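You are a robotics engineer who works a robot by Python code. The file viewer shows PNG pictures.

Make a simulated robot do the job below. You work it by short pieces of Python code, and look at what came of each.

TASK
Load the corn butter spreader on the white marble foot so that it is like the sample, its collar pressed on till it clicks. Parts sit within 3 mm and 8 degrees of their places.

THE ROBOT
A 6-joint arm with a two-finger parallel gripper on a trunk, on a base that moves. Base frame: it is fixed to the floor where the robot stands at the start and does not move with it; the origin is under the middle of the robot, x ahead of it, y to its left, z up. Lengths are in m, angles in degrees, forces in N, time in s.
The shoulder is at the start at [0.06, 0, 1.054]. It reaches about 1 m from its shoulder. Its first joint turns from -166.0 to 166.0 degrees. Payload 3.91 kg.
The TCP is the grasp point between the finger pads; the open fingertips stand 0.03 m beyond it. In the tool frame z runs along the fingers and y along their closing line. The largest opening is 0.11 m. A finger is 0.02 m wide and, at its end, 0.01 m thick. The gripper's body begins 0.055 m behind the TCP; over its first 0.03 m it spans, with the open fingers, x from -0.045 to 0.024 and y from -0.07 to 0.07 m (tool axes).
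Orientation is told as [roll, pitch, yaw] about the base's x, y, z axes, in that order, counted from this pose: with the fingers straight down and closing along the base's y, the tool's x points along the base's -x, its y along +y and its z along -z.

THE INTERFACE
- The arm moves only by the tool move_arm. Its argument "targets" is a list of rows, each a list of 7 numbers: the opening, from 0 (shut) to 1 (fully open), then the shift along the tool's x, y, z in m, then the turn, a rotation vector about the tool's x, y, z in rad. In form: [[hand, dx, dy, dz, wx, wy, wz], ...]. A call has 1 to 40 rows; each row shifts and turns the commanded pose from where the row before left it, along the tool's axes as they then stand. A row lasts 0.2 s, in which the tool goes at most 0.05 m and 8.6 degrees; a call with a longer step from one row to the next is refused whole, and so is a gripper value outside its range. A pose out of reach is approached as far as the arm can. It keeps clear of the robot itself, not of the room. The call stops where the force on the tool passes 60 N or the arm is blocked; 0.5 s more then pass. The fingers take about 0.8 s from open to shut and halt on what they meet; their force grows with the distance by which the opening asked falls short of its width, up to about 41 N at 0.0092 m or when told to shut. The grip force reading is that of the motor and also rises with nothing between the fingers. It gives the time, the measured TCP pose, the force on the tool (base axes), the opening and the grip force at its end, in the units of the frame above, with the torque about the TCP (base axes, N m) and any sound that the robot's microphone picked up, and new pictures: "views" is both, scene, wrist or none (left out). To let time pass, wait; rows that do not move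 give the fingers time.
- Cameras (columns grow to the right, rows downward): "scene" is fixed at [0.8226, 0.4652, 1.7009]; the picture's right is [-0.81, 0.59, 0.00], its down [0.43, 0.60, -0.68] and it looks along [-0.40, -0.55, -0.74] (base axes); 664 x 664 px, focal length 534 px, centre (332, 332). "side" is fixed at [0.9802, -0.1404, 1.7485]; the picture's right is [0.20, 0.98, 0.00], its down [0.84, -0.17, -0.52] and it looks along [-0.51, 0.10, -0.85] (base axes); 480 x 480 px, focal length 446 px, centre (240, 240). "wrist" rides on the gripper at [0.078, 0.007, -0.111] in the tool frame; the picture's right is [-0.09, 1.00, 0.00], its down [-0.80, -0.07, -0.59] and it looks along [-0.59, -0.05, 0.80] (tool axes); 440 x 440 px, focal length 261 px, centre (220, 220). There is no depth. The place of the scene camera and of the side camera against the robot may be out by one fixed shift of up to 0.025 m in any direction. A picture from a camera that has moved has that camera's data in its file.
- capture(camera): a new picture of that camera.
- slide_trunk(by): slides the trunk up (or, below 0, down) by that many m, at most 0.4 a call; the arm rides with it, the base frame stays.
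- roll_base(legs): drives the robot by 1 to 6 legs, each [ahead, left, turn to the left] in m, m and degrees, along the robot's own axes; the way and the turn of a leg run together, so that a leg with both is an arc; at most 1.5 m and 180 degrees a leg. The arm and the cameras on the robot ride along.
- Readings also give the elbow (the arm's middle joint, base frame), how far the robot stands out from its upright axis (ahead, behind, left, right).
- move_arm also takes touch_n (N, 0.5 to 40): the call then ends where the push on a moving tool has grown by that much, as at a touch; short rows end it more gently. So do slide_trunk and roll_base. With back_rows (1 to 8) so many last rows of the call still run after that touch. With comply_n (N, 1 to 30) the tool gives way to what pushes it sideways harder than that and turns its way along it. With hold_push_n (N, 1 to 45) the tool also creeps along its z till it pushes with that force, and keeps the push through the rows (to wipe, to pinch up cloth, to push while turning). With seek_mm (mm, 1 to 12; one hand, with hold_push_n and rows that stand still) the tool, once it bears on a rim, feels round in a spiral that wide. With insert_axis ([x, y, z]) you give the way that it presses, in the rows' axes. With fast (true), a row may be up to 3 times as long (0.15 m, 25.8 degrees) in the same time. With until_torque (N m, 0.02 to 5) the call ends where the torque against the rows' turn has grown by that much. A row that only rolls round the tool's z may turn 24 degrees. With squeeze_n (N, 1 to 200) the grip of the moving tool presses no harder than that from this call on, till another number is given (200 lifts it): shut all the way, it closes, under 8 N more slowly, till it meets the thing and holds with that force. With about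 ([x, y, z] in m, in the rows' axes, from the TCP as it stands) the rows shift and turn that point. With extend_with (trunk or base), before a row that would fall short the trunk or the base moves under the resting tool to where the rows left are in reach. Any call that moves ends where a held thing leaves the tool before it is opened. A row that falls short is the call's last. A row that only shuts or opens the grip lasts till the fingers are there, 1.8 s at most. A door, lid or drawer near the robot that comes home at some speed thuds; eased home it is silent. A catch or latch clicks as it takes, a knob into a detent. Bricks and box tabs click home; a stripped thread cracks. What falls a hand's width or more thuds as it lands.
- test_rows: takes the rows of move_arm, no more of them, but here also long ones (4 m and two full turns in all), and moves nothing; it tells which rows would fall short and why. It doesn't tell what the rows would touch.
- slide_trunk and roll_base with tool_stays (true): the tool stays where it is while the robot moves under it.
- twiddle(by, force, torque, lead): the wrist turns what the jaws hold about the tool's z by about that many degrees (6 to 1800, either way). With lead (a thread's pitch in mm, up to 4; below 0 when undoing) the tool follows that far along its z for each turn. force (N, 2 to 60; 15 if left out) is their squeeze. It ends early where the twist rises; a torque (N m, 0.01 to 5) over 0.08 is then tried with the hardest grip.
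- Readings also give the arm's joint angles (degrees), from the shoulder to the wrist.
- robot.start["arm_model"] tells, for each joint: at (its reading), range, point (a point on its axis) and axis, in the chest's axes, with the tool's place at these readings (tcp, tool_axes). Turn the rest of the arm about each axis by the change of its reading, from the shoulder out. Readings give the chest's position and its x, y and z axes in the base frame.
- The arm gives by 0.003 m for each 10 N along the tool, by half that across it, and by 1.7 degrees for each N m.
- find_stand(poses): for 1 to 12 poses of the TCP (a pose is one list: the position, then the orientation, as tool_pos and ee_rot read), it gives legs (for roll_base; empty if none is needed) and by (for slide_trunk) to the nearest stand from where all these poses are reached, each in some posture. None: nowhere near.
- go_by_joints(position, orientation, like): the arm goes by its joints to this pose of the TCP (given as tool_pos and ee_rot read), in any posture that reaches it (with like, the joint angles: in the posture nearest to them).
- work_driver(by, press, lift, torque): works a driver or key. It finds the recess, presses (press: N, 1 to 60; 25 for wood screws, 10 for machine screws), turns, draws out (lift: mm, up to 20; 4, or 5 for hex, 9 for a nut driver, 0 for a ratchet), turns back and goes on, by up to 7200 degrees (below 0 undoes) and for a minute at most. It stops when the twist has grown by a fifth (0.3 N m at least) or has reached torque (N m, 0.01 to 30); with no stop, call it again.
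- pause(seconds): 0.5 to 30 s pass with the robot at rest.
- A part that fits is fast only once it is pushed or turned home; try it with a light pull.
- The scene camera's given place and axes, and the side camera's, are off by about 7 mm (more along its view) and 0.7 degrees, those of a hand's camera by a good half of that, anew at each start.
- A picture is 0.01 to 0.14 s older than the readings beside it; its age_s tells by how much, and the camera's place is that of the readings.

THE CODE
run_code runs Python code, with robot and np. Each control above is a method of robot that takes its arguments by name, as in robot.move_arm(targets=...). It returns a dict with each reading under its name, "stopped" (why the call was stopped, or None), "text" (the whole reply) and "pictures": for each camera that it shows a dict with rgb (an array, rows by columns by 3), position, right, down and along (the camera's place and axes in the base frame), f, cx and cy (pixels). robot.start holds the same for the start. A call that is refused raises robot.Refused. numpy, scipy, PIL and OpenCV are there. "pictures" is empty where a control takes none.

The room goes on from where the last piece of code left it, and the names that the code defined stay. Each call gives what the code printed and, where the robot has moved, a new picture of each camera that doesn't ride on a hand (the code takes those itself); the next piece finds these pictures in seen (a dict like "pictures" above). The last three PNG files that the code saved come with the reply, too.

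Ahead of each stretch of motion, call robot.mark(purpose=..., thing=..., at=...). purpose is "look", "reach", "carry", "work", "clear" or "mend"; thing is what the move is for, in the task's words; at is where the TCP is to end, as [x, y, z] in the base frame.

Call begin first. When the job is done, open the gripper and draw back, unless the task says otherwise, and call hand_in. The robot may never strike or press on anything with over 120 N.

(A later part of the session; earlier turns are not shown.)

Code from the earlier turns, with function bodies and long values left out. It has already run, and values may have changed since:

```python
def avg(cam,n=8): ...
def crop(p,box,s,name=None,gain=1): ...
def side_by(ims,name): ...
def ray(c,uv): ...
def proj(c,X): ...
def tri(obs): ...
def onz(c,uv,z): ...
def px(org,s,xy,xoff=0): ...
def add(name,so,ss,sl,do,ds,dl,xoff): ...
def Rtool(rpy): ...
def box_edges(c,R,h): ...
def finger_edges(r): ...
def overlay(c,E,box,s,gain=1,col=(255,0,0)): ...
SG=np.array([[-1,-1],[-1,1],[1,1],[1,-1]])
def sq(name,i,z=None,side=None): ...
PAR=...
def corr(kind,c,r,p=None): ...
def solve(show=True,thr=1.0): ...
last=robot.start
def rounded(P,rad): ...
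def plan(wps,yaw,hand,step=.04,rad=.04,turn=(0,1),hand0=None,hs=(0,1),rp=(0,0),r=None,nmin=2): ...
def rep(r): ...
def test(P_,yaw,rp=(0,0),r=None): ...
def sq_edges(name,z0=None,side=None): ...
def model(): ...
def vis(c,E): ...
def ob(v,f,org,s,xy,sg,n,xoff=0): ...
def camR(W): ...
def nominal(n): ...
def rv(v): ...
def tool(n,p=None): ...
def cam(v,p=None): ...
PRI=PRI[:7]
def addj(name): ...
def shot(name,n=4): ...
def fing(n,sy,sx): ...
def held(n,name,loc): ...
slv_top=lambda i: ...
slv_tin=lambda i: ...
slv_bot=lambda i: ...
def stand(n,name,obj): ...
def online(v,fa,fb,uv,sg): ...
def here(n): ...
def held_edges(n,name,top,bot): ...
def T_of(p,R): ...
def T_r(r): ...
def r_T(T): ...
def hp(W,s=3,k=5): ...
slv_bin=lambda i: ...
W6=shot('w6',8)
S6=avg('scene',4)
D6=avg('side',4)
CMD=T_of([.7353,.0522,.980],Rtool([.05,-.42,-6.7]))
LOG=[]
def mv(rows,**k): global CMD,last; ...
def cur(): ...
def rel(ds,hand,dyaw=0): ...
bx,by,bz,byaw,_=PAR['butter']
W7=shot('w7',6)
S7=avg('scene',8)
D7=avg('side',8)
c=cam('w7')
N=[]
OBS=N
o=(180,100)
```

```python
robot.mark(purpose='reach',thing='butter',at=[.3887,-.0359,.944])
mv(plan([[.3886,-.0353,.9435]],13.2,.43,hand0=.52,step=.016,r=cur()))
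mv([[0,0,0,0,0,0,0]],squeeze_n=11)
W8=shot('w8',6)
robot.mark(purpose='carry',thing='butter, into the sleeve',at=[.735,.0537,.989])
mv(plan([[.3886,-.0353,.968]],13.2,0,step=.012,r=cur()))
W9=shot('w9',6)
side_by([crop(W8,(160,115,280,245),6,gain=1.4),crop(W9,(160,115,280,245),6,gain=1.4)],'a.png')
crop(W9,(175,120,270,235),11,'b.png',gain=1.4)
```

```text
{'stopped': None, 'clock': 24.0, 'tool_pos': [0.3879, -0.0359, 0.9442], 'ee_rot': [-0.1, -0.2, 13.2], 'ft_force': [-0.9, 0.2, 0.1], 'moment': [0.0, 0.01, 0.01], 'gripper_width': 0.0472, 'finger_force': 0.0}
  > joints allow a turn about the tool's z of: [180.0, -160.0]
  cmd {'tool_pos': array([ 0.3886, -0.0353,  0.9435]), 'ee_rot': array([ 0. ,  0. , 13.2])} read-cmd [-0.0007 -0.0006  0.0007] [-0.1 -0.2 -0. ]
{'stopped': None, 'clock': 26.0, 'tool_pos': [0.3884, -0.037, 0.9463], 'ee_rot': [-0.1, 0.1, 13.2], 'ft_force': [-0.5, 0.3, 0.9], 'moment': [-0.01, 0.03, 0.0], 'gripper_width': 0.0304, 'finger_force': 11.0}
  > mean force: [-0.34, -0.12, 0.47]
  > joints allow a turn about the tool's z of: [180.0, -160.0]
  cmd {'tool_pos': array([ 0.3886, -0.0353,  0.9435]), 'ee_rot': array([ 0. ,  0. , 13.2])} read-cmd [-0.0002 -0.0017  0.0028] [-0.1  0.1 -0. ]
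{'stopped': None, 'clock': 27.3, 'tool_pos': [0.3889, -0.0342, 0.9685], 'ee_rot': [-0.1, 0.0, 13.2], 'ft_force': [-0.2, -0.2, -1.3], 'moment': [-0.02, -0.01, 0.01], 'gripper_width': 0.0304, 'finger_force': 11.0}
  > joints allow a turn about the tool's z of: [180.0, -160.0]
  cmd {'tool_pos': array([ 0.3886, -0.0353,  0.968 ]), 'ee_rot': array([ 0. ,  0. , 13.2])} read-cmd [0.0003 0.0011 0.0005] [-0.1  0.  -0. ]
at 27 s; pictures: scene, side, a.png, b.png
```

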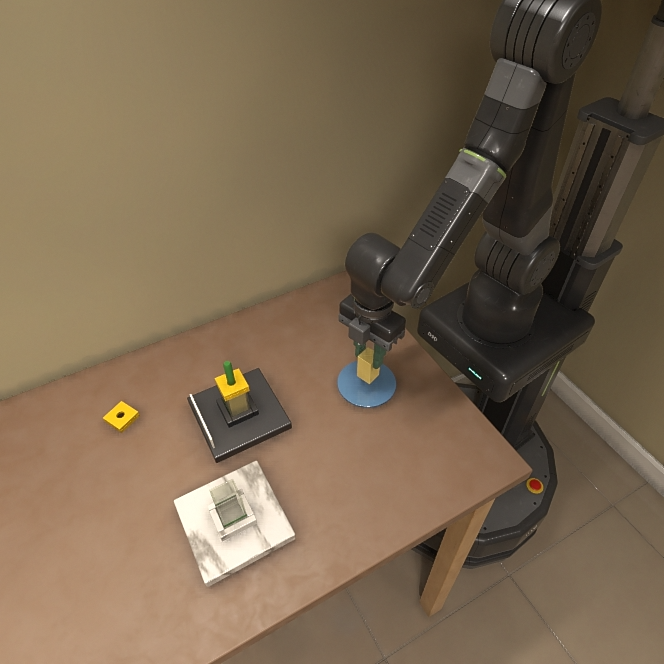

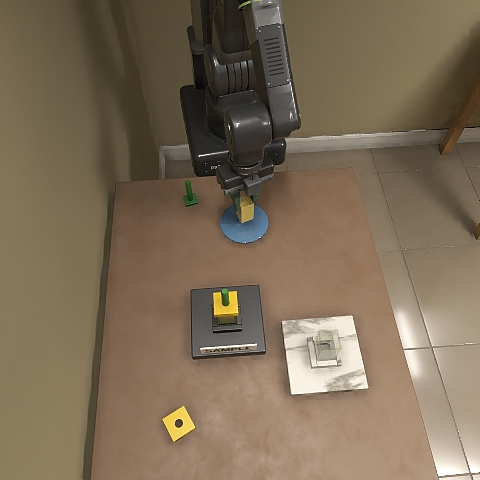

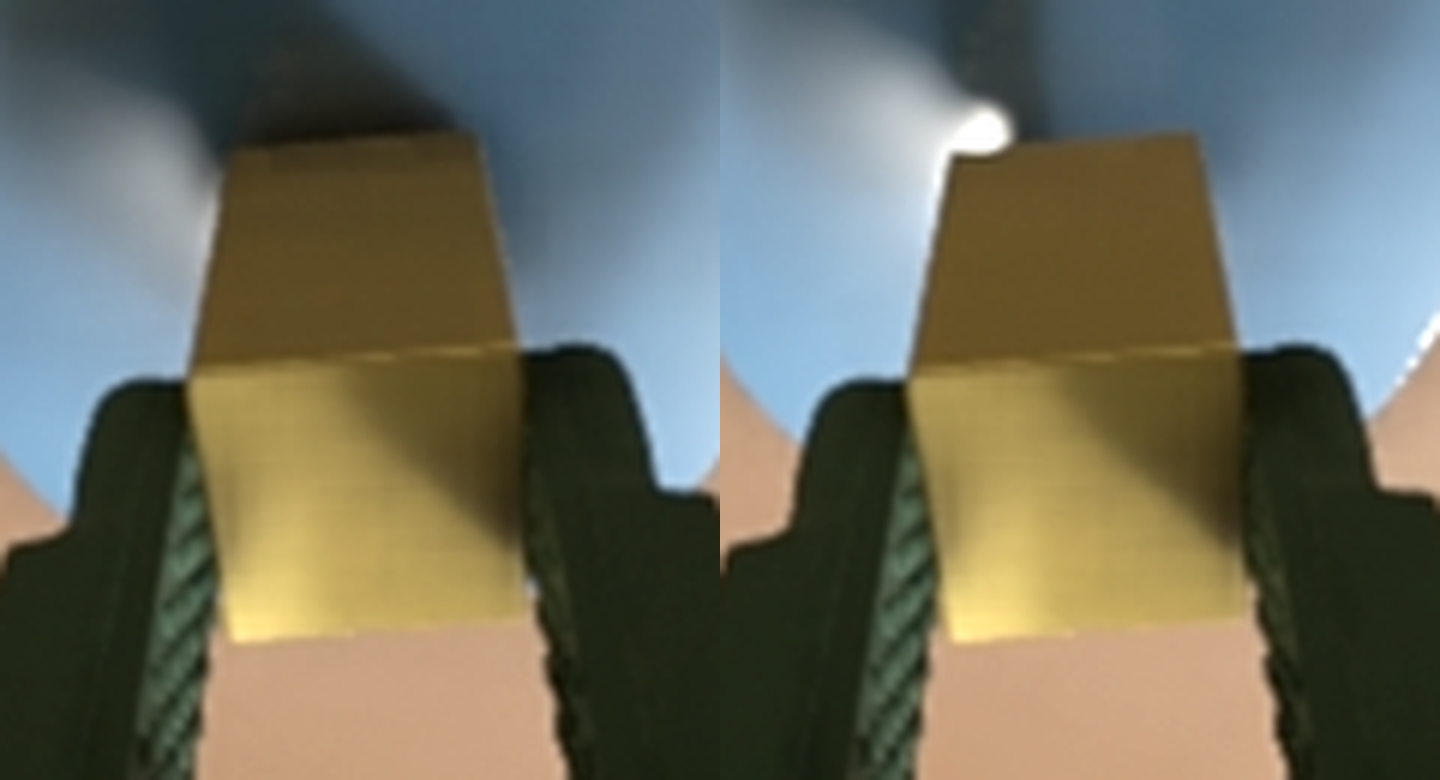

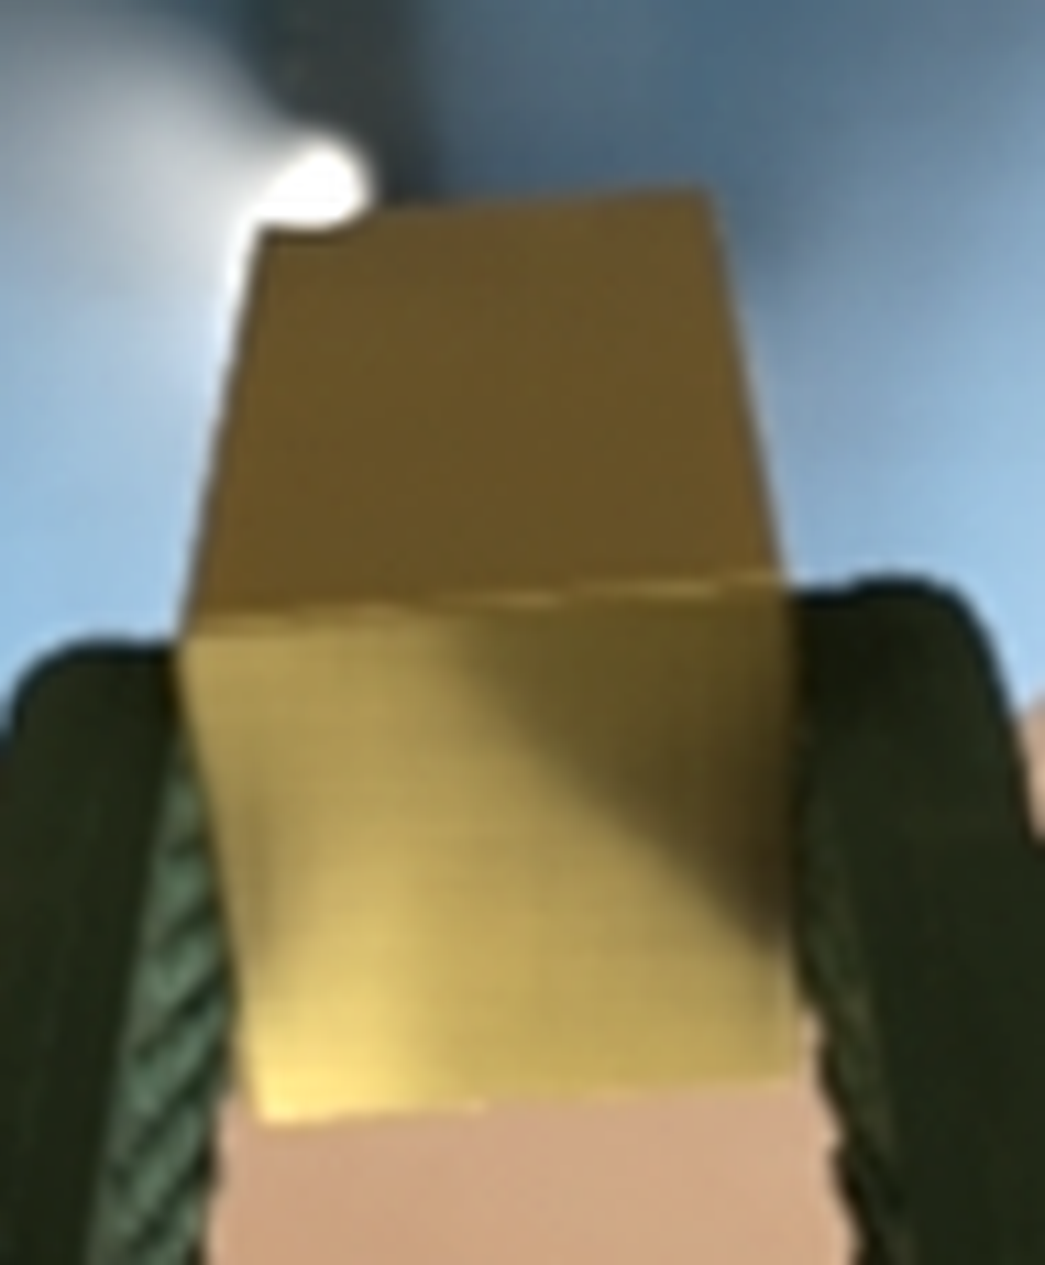

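```python
PAR['h_but']=np.array([0,0,-.016,0,0,0.]);o=(175,120)
but_top=lambda i:(lambda p:np.r_[SG[i]*p['butter'][4]/2,0])
but_bot=lambda i:(lambda p:np.r_[SG[i]*p['butter'][4]/2,p['butterz'][0]-p['butter'][2]])
for i,xy in enumerate([(176,633),(796,577),(797,1083),(253,1130)]): ob('w9',held('w9','h_but',but_top(i)),o,11,xy,.4,f'h{i}')
for i,xy in enumerate([(257,222),(712,184)]): ob('w9',held('w9','h_but',but_bot(i)),o,11,xy,.4,f'hb{i}')
PRI.append(stand('w8','h_but','butter'))
solve(show=('butter','h_but','slv2','j_w8','wrist'))
robot.mark(purpose='carry',thing='butter, into the sleeve',at=[.735,.0537,.989])
mv(plan([[.40,-.032,1.075],[.7347,.054,1.075],[.7347,.054,1.046]],-6.9,0,rad=[.1,.05],step=.034,turn=(.05,.85),r=cur()))
W10=shot('w10',12)
c=cam('w10');E=vis(c,sq_edges('slv2')+sq_edges('slv2',side=PAR['slv_in'][0])+sq_edges('sockin',side=PAR['sock_out'][0])+held_edges('w10','h_but',but_top,but_bot))
side_by([crop(hp(W10),(170,70,270,235),7),overlay(c,E,(170,70,270,235),7)],'a.png')
crop(W10,(170,75,265,175),12,'b.png')
```

```text
cost 76.84743543171194 472
wrist [ 0.0003 -0.0019  0.0026 -0.3314  0.128  -0.0603] +- [0.0005 0.0003 0.0009 0.0991 0.1314 0.0901]
butter [ 0.3886 -0.0359  0.9277 13.3243  0.0304] +- [0.0005 0.0005 0.001  0.3096 0.0002]
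slv2 [ 0.7347  0.0536  0.957  -6.9198  0.0382] +- [0.0007 0.0006 0.0013 0.431  0.0002]
j_w8 [ 0.0004  0.0001  0.0001 -0.0093  0.0277 -0.0003] +- [0.0005 0.0007 0.0006 0.1353 0.1401 0.15  ]
h_but [-0.0008  0.     -0.0176  0.1604 -0.1863 -0.0464] +- [0.0005 0.0001 0.001  0.1714 0.1915 0.157 ]
  res w4 hbi3 [-1.0981  0.1389]
  res w4 hbi2 [1.1438 0.5364]
  res w3 sf2 [-1.0733 -0.4274]
  res w3 cb2 [0.6957 0.8386]
{'stopped': None, 'clock': 31.2, 'tool_pos': [0.7349, 0.0536, 1.0465], 'ee_rot': [-0.3, 0.1, -6.8], 'ft_force': [-0.7, -0.3, 0.1], 'moment': [0.05, 0.02, 0.01], 'gripper_width': 0.0304, 'finger_force': 11.5}
  > joints allow a turn about the tool's z of: [150.0, -190.0]
  cmd {'tool_pos': array([0.7347, 0.054 , 1.046 ]), 'ee_rot': array([ 0. ,  0. , -6.9])} read-cmd [ 0.0002 -0.0004  0.0005] [-0.3  0.1  0.1]
at 31 s; pictures: scene, side, a.png, b.png
```

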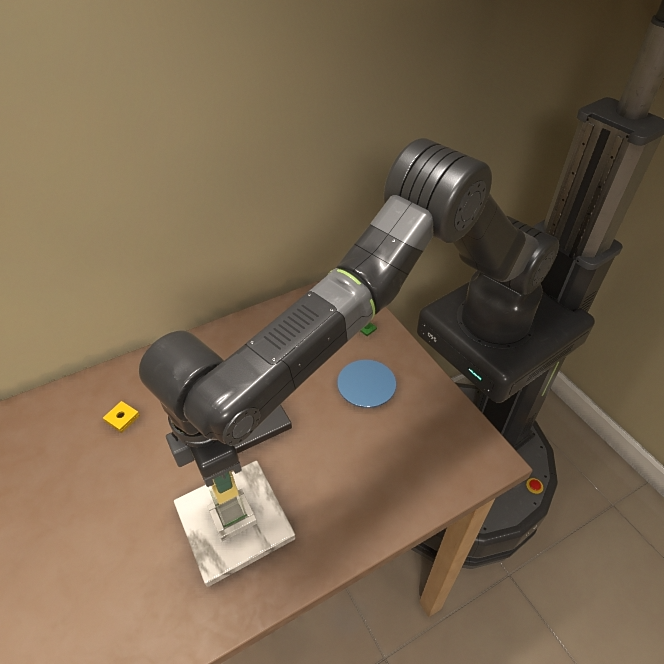

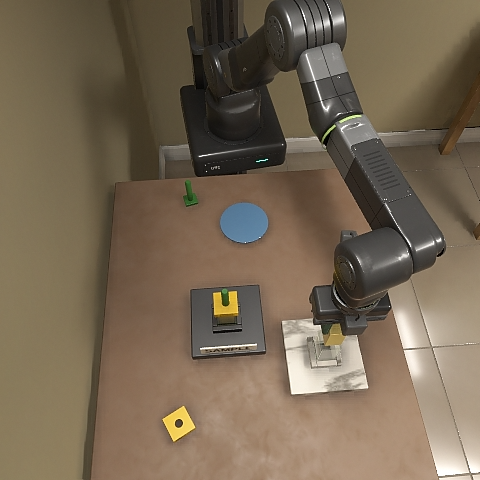

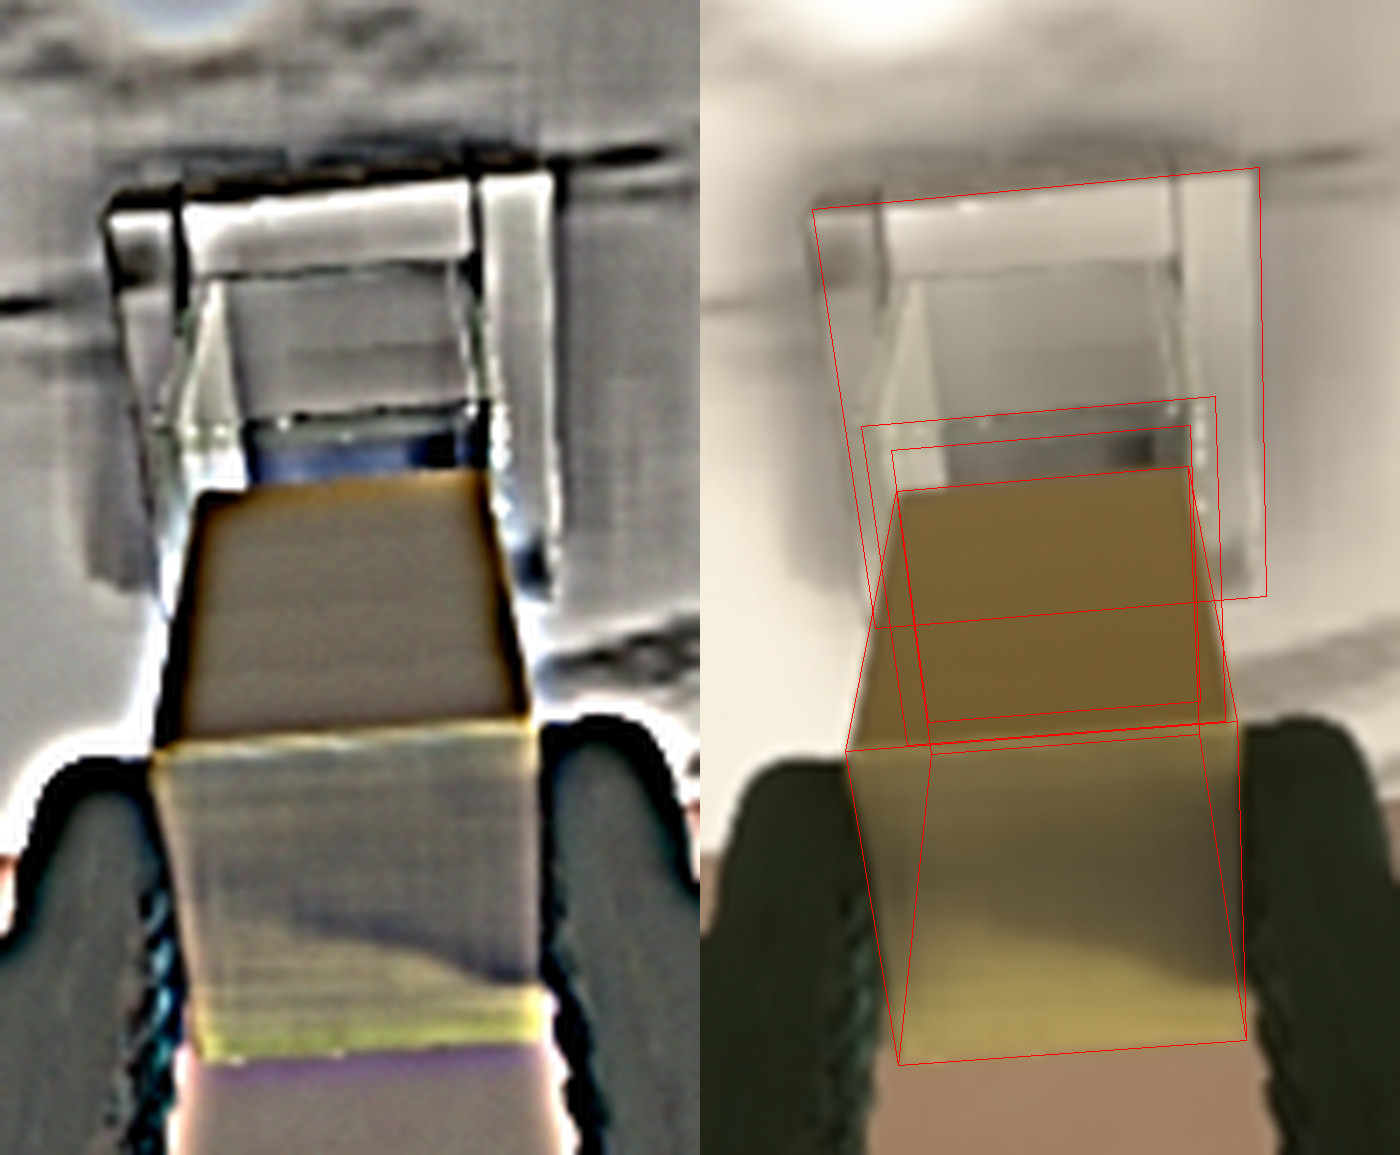

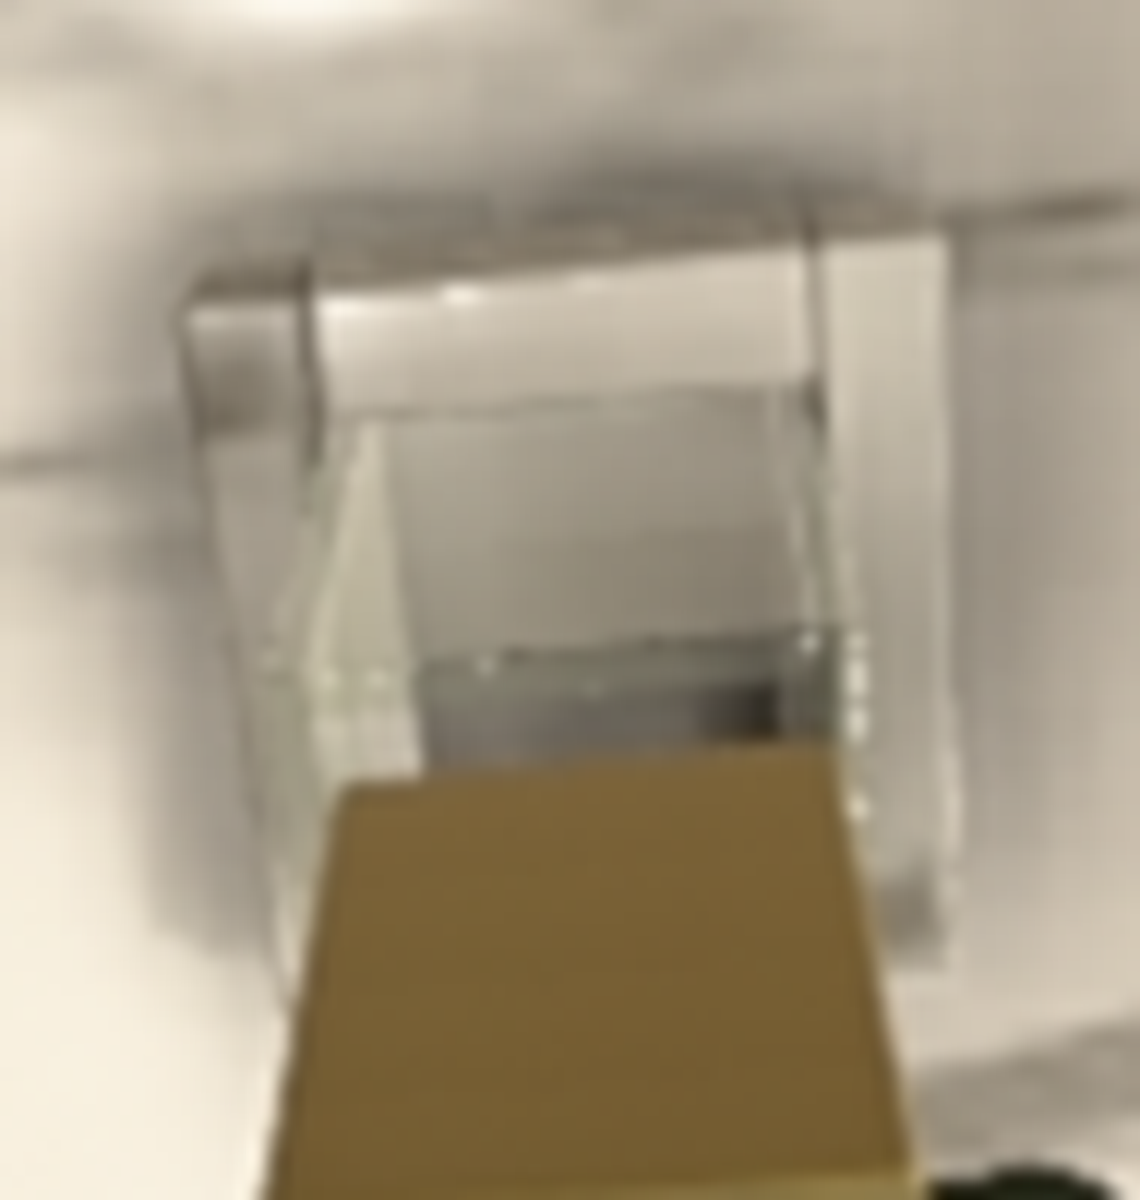

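```python
o=(170,75)
for i,xy in enumerate([(176,306),(954,234),(964,972)]): ob('w10',sq('sockin',i,side='sock_out'),o,12,xy,.4,f'so{i}')
for i,xy in enumerate([(318,425),(823,380)]): ob('w10',sq('sockin',i),o,12,xy,.5,f'si{i}')
for i,xy in enumerate([(260,676),(870,625)]): ob('w10',sq('slv2',i),o,12,xy,.6,f's{i}')
online('w10',sq('slv2',0),sq('slv2',1),px(o,12,(600,648)),.3)
online('w10',sq('slv2',0,side='slv_in'),sq('slv2',1,side='slv_in'),px(o,12,(600,695)),.4)
for i,xy in enumerate([(337,785),(840,741)]): ob('w10',held('w10','h_but',but_bot(i)),o,12,xy,.4,f'hb{i}')
solve(show=('h_but','slv2','sockin','j_w10','slv_in'))
b=held('w10','h_but',lambda p:np.array([0,0,p['butterz'][0]-p['butter'][2]]))(PAR);t=held('w10','h_but',lambda p:np.zeros(3))(PAR)
print('bottom',b-PAR['slv2'][:3],'top',t-PAR['slv2'][:3],here('w10'),cur())
```

```text
cost 79.78404163256229 498
sockin [ 0.7352  0.0537  0.8953 -6.8783  0.0396] +- [0.0005 0.0004 0.0011 0.137  0.0002]
slv_in [0.0325] +- [0.0002]
slv2 [ 0.7347  0.0533  0.957  -6.9479  0.0382] +- [0.0005 0.0005 0.0012 0.3872 0.0002]
h_but [-0.0008  0.0001 -0.0176  0.1903 -0.2041 -0.0456] +- [0.0005 0.0001 0.001  0.1552 0.1862 0.1547]
j_w10 [-0.      0.0006 -0.0005  0.0591  0.0151 -0.0041] +- [0.0005 0.0005 0.0007 0.1377 0.1346 0.1362]
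  res w4 hbi3 [-1.0904  0.1415]
  res w4 hbi2 [1.1461 0.5364]
  res w3 sf2 [-1.0501 -0.447 ]
  res w3 cb2 [0.7353 0.7939]
bottom [-0.0006  0.0013  0.0116] top [-0.0008  0.0012  0.0706] {'tool_pos': array([0.7347, 0.0545, 1.0453]), 'ee_rot': array([-0.1536,  0.0449, -6.8383])} {'tool_pos': array([0.7347, 0.054 , 1.046 ]), 'ee_rot': array([ 0. ,  0. , -6.9])}
at 31 s; pictures: none, as the robot has not moved
```

```python
mv(rel([(.0004,-.0008,-.002),(.0002,-.0004,-.003),(0,0,-.003),(0,0,-.003),(0,0,-.003)]+[(0,0,-.0048)]*8+[(0,0,-.0025),(0,0,-.0012)],0),touch_n=3)
W11=shot('w11',8)
c=cam('w11');E=vis(c,sq_edges('slv2')+sq_edges('slv2',side=PAR['slv_in'][0])+sq_edges('sockin',side=PAR['sock_out'][0])+held_edges('w11','h_but',but_top,but_bot))
side_by([crop(W11,(165,90,275,235),7),overlay(c,E,(165,90,275,235),7)],'a.png')
```

```text
{'stopped': None, 'clock': 34.5, 'tool_pos': [0.7347, 0.054, 0.9905], 'ee_rot': [-0.3, 0.2, -6.8], 'ft_force': [-0.6, 0.2, -1.0], 'moment': [-0.02, -0.03, 0.0], 'gripper_width': 0.0304, 'finger_force': 10.9}
  > joints allow a turn about the tool's z of: [150.0, -190.0]
  cmd {'tool_pos': array([0.7353, 0.0528, 0.9899]), 'ee_rot': array([ 0. ,  0. , -6.9])} read-cmd [-0.0006  0.0012  0.0006] [-0.3  0.2  0.1]
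at 35 s; pictures: scene, side, a.png
```

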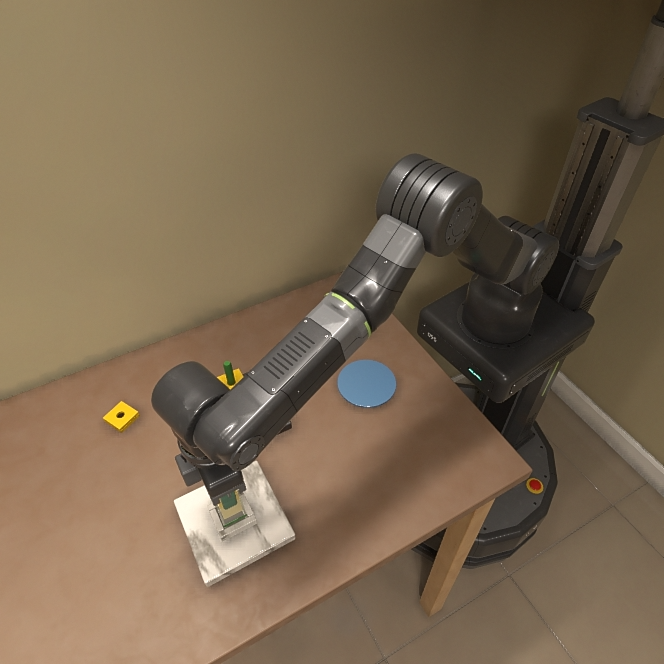

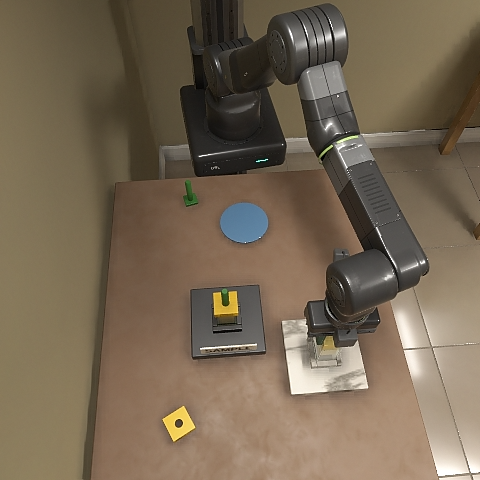

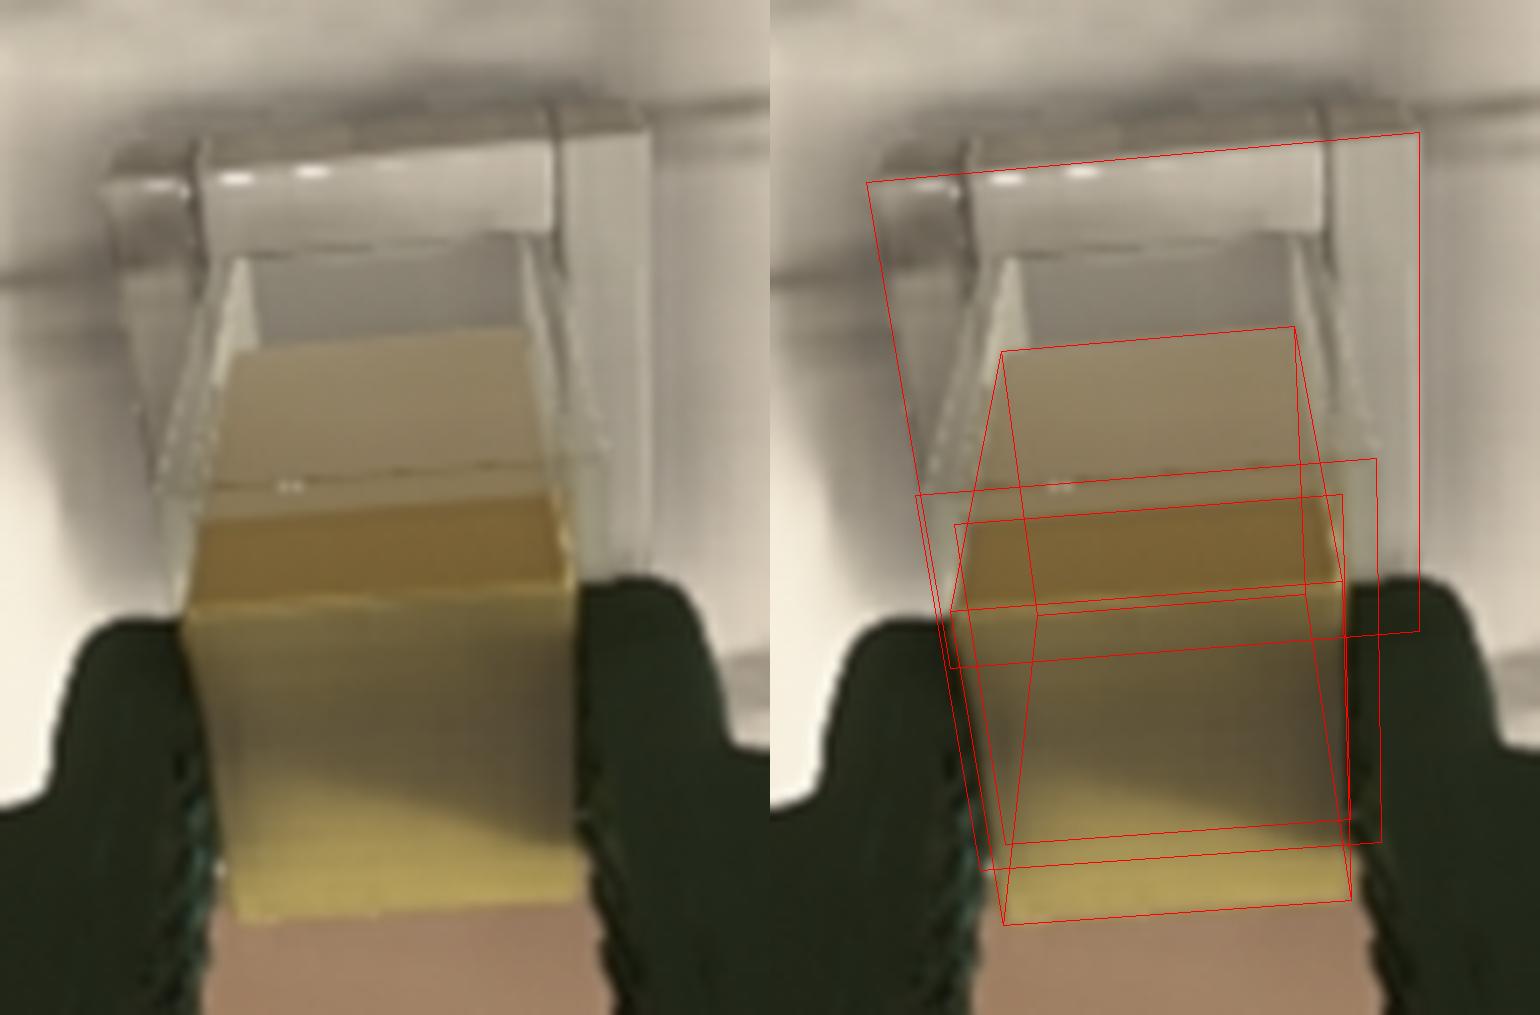

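```python
robot.mark(purpose='clear',thing='butter',at=[.7353,.0528,.99])
mv([[.39,0,0,0,0,0,0]])
W12=shot('w12',10)
crop(W12,(170,100,270,225),10,'a.png')
px_,py_=PAR['pushplate'][:2]
rows=plan([[.7353,.0528,1.03],[px_,py_,1.03],[px_,py_,.985]],6.9,.39,rad=.04,turn=(.1,.85),r=cur())
print(len(rows),robot.test_rows(targets=rows+[[.39,0,0,.05,0,0,0]])['text'])
```

```text
{'stopped': None, 'clock': 35.1, 'tool_pos': [0.7349, 0.052, 0.9908], 'ee_rot': [-0.3, 0.2, -6.8], 'ft_force': [0.0, 0.0, -0.3], 'moment': [-0.01, -0.02, 0.01], 'gripper_width': 0.0422, 'finger_force': 0.0}
  > mean force: [0.41, 0.13, -0.25]
  > joints allow a turn about the tool's z of: [150.0, -190.0]
  cmd {'tool_pos': array([0.7353, 0.0528, 0.9899]), 'ee_rot': array([ 0. ,  0. , -6.9])} read-cmd [-0.0004 -0.0008  0.0009] [-0.3  0.2  0.1]
16 every row is in reach
at 35 s; pictures: scene, side, a.png
```

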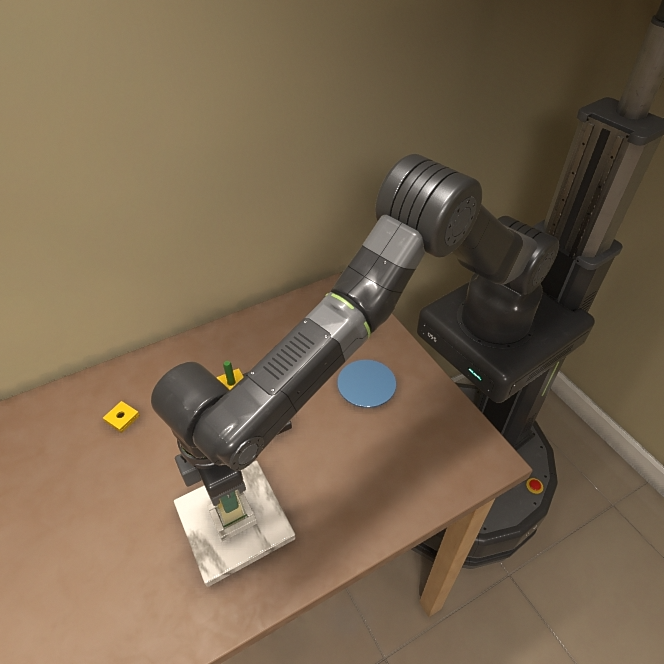

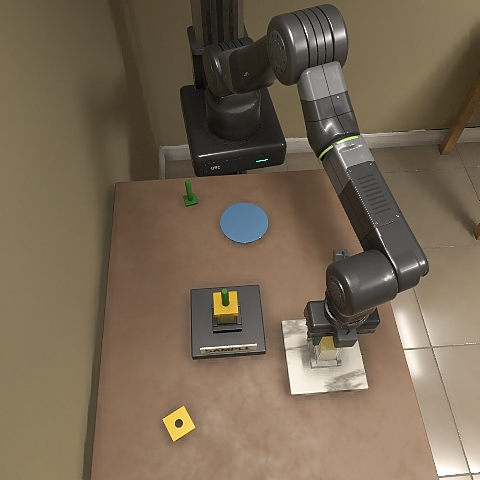

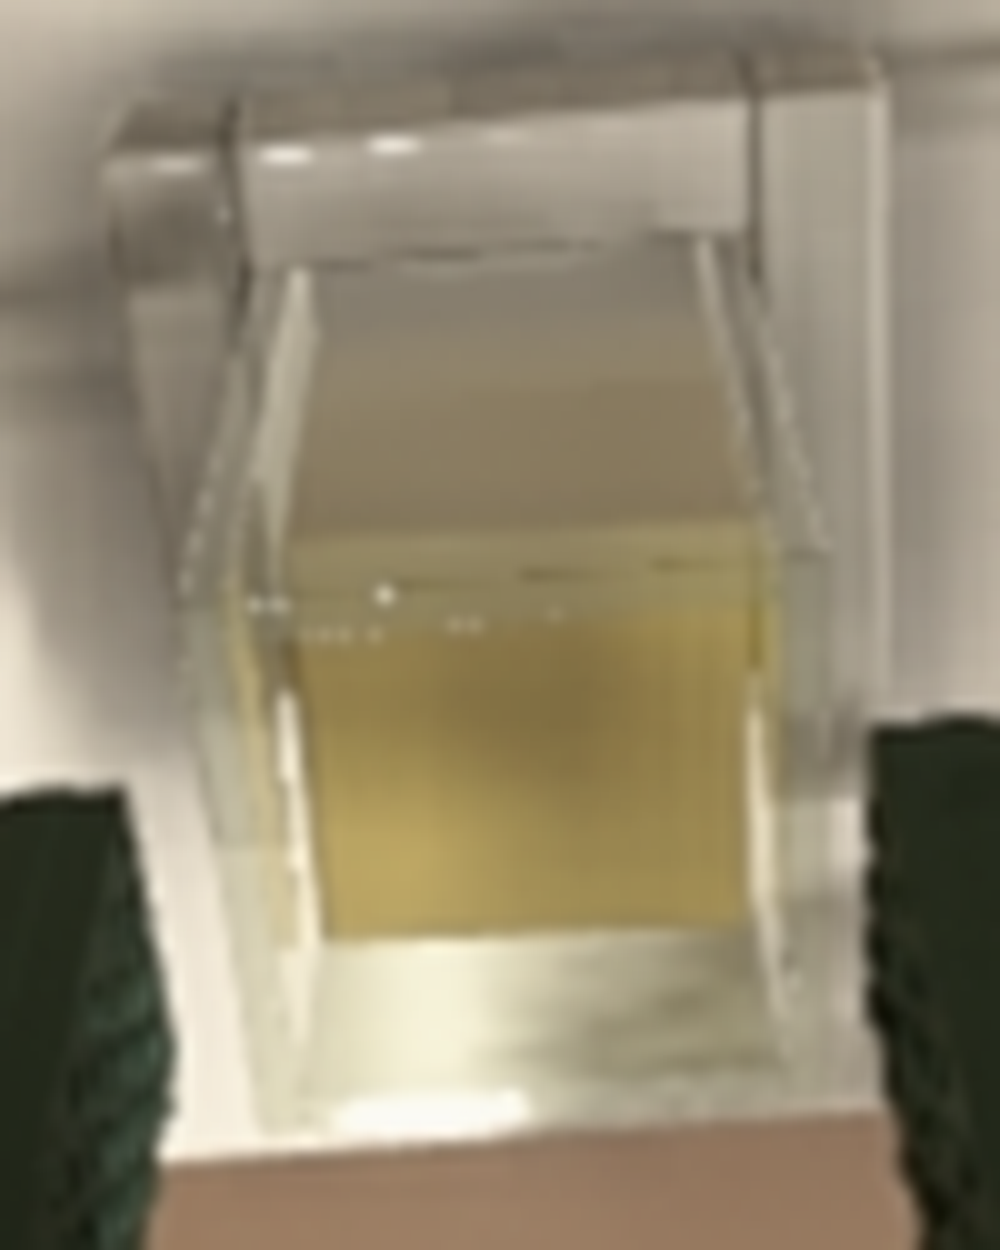

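```python
robot.mark(purpose='reach',thing='green pusher',at=[px_,py_,.934])
mv(rows)
W13=shot('w13',8);S13=avg('scene',8);D13=avg('side',8)
o=(170,100);PAR['but2']=np.array([.735,.0535,.94,np.radians(-6.9),.0304]);PRI.append(lambda p:(p['but2'][4]-p['butter'][4])/.0001)
for i,xy in enumerate([(281,548),(757,515),(755,917),(325,950)]): ob('w12',sq('but2',i),o,10,xy,.5,f'b2{i}')
for i,xy in enumerate([(92,161),(890,86)]): ob('w12',sq('sockin',i,side='sock_out'),o,10,xy,.4,f'so{i}')
for i,xy in enumerate([(172,603),(832,550)]): ob('w12',sq('slv2',i),o,10,xy,.5,f's{i}')
solve(show=('but2','slv2','sockin','j_w12'))
print(here('w12'))
c=cam('w13');overlay(c,vis(c,model()),(0,0,440,300),3).save('a.png')
crop(W13,(185,105,260,190),13,'b.png',gain=1.8)
side_by([crop(S13,(195,470,270,546),10),crop(D13,(295,308,370,384),10)],'c.png')
```

```text
{'stopped': None, 'clock': 39.5, 'tool_pos': [0.2945, -0.151, 0.9846], 'ee_rot': [-0.1, -0.2, 6.9], 'ft_force': [-0.7, -0.6, 0.8], 'moment': [0.0, 0.03, 0.0], 'gripper_width': 0.0422, 'finger_force': 0.1}
  > joints allow a turn about the tool's z of: [200.0, -140.0]
  cmd {'tool_pos': array([ 0.295 , -0.1517,  0.985 ]), 'ee_rot': array([0. , 0. , 6.9])} read-cmd [-0.0005  0.0007 -0.0004] [-0.1 -0.2  0. ]
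cost 84.01721040870466 533
sockin [ 0.7351  0.0537  0.8955 -6.8627  0.0396] +- [0.0005 0.0004 0.0011 0.1323 0.0002]
slv2 [ 0.7346  0.0535  0.9571 -6.9753  0.0383] +- [0.0005 0.0004 0.0011 0.3377 0.0002]
j_w12 [ 0.0002 -0.0001 -0.0004  0.0503 -0.0256 -0.0221] +- [0.0004 0.0004 0.0006 0.1387 0.1381 0.1396]
but2 [ 0.7349  0.0539  0.9394 -8.0949  0.0304] +- [0.001  0.0005 0.0021 0.5514 0.0002]
  res w4 hbi3 [-1.0935  0.1527]
  res w4 hbi2 [1.1529 0.5468]
  res w3 sf2 [-1.0431 -0.4597]
  res w3 cb2 [0.7479 0.774 ]
{'tool_pos': array([0.7348, 0.0525, 0.9902]), 'ee_rot': array([-0.1964,  0.1186, -6.8891])}
at 40 s; pictures: scene, side, a.png, b.png, c.png
```

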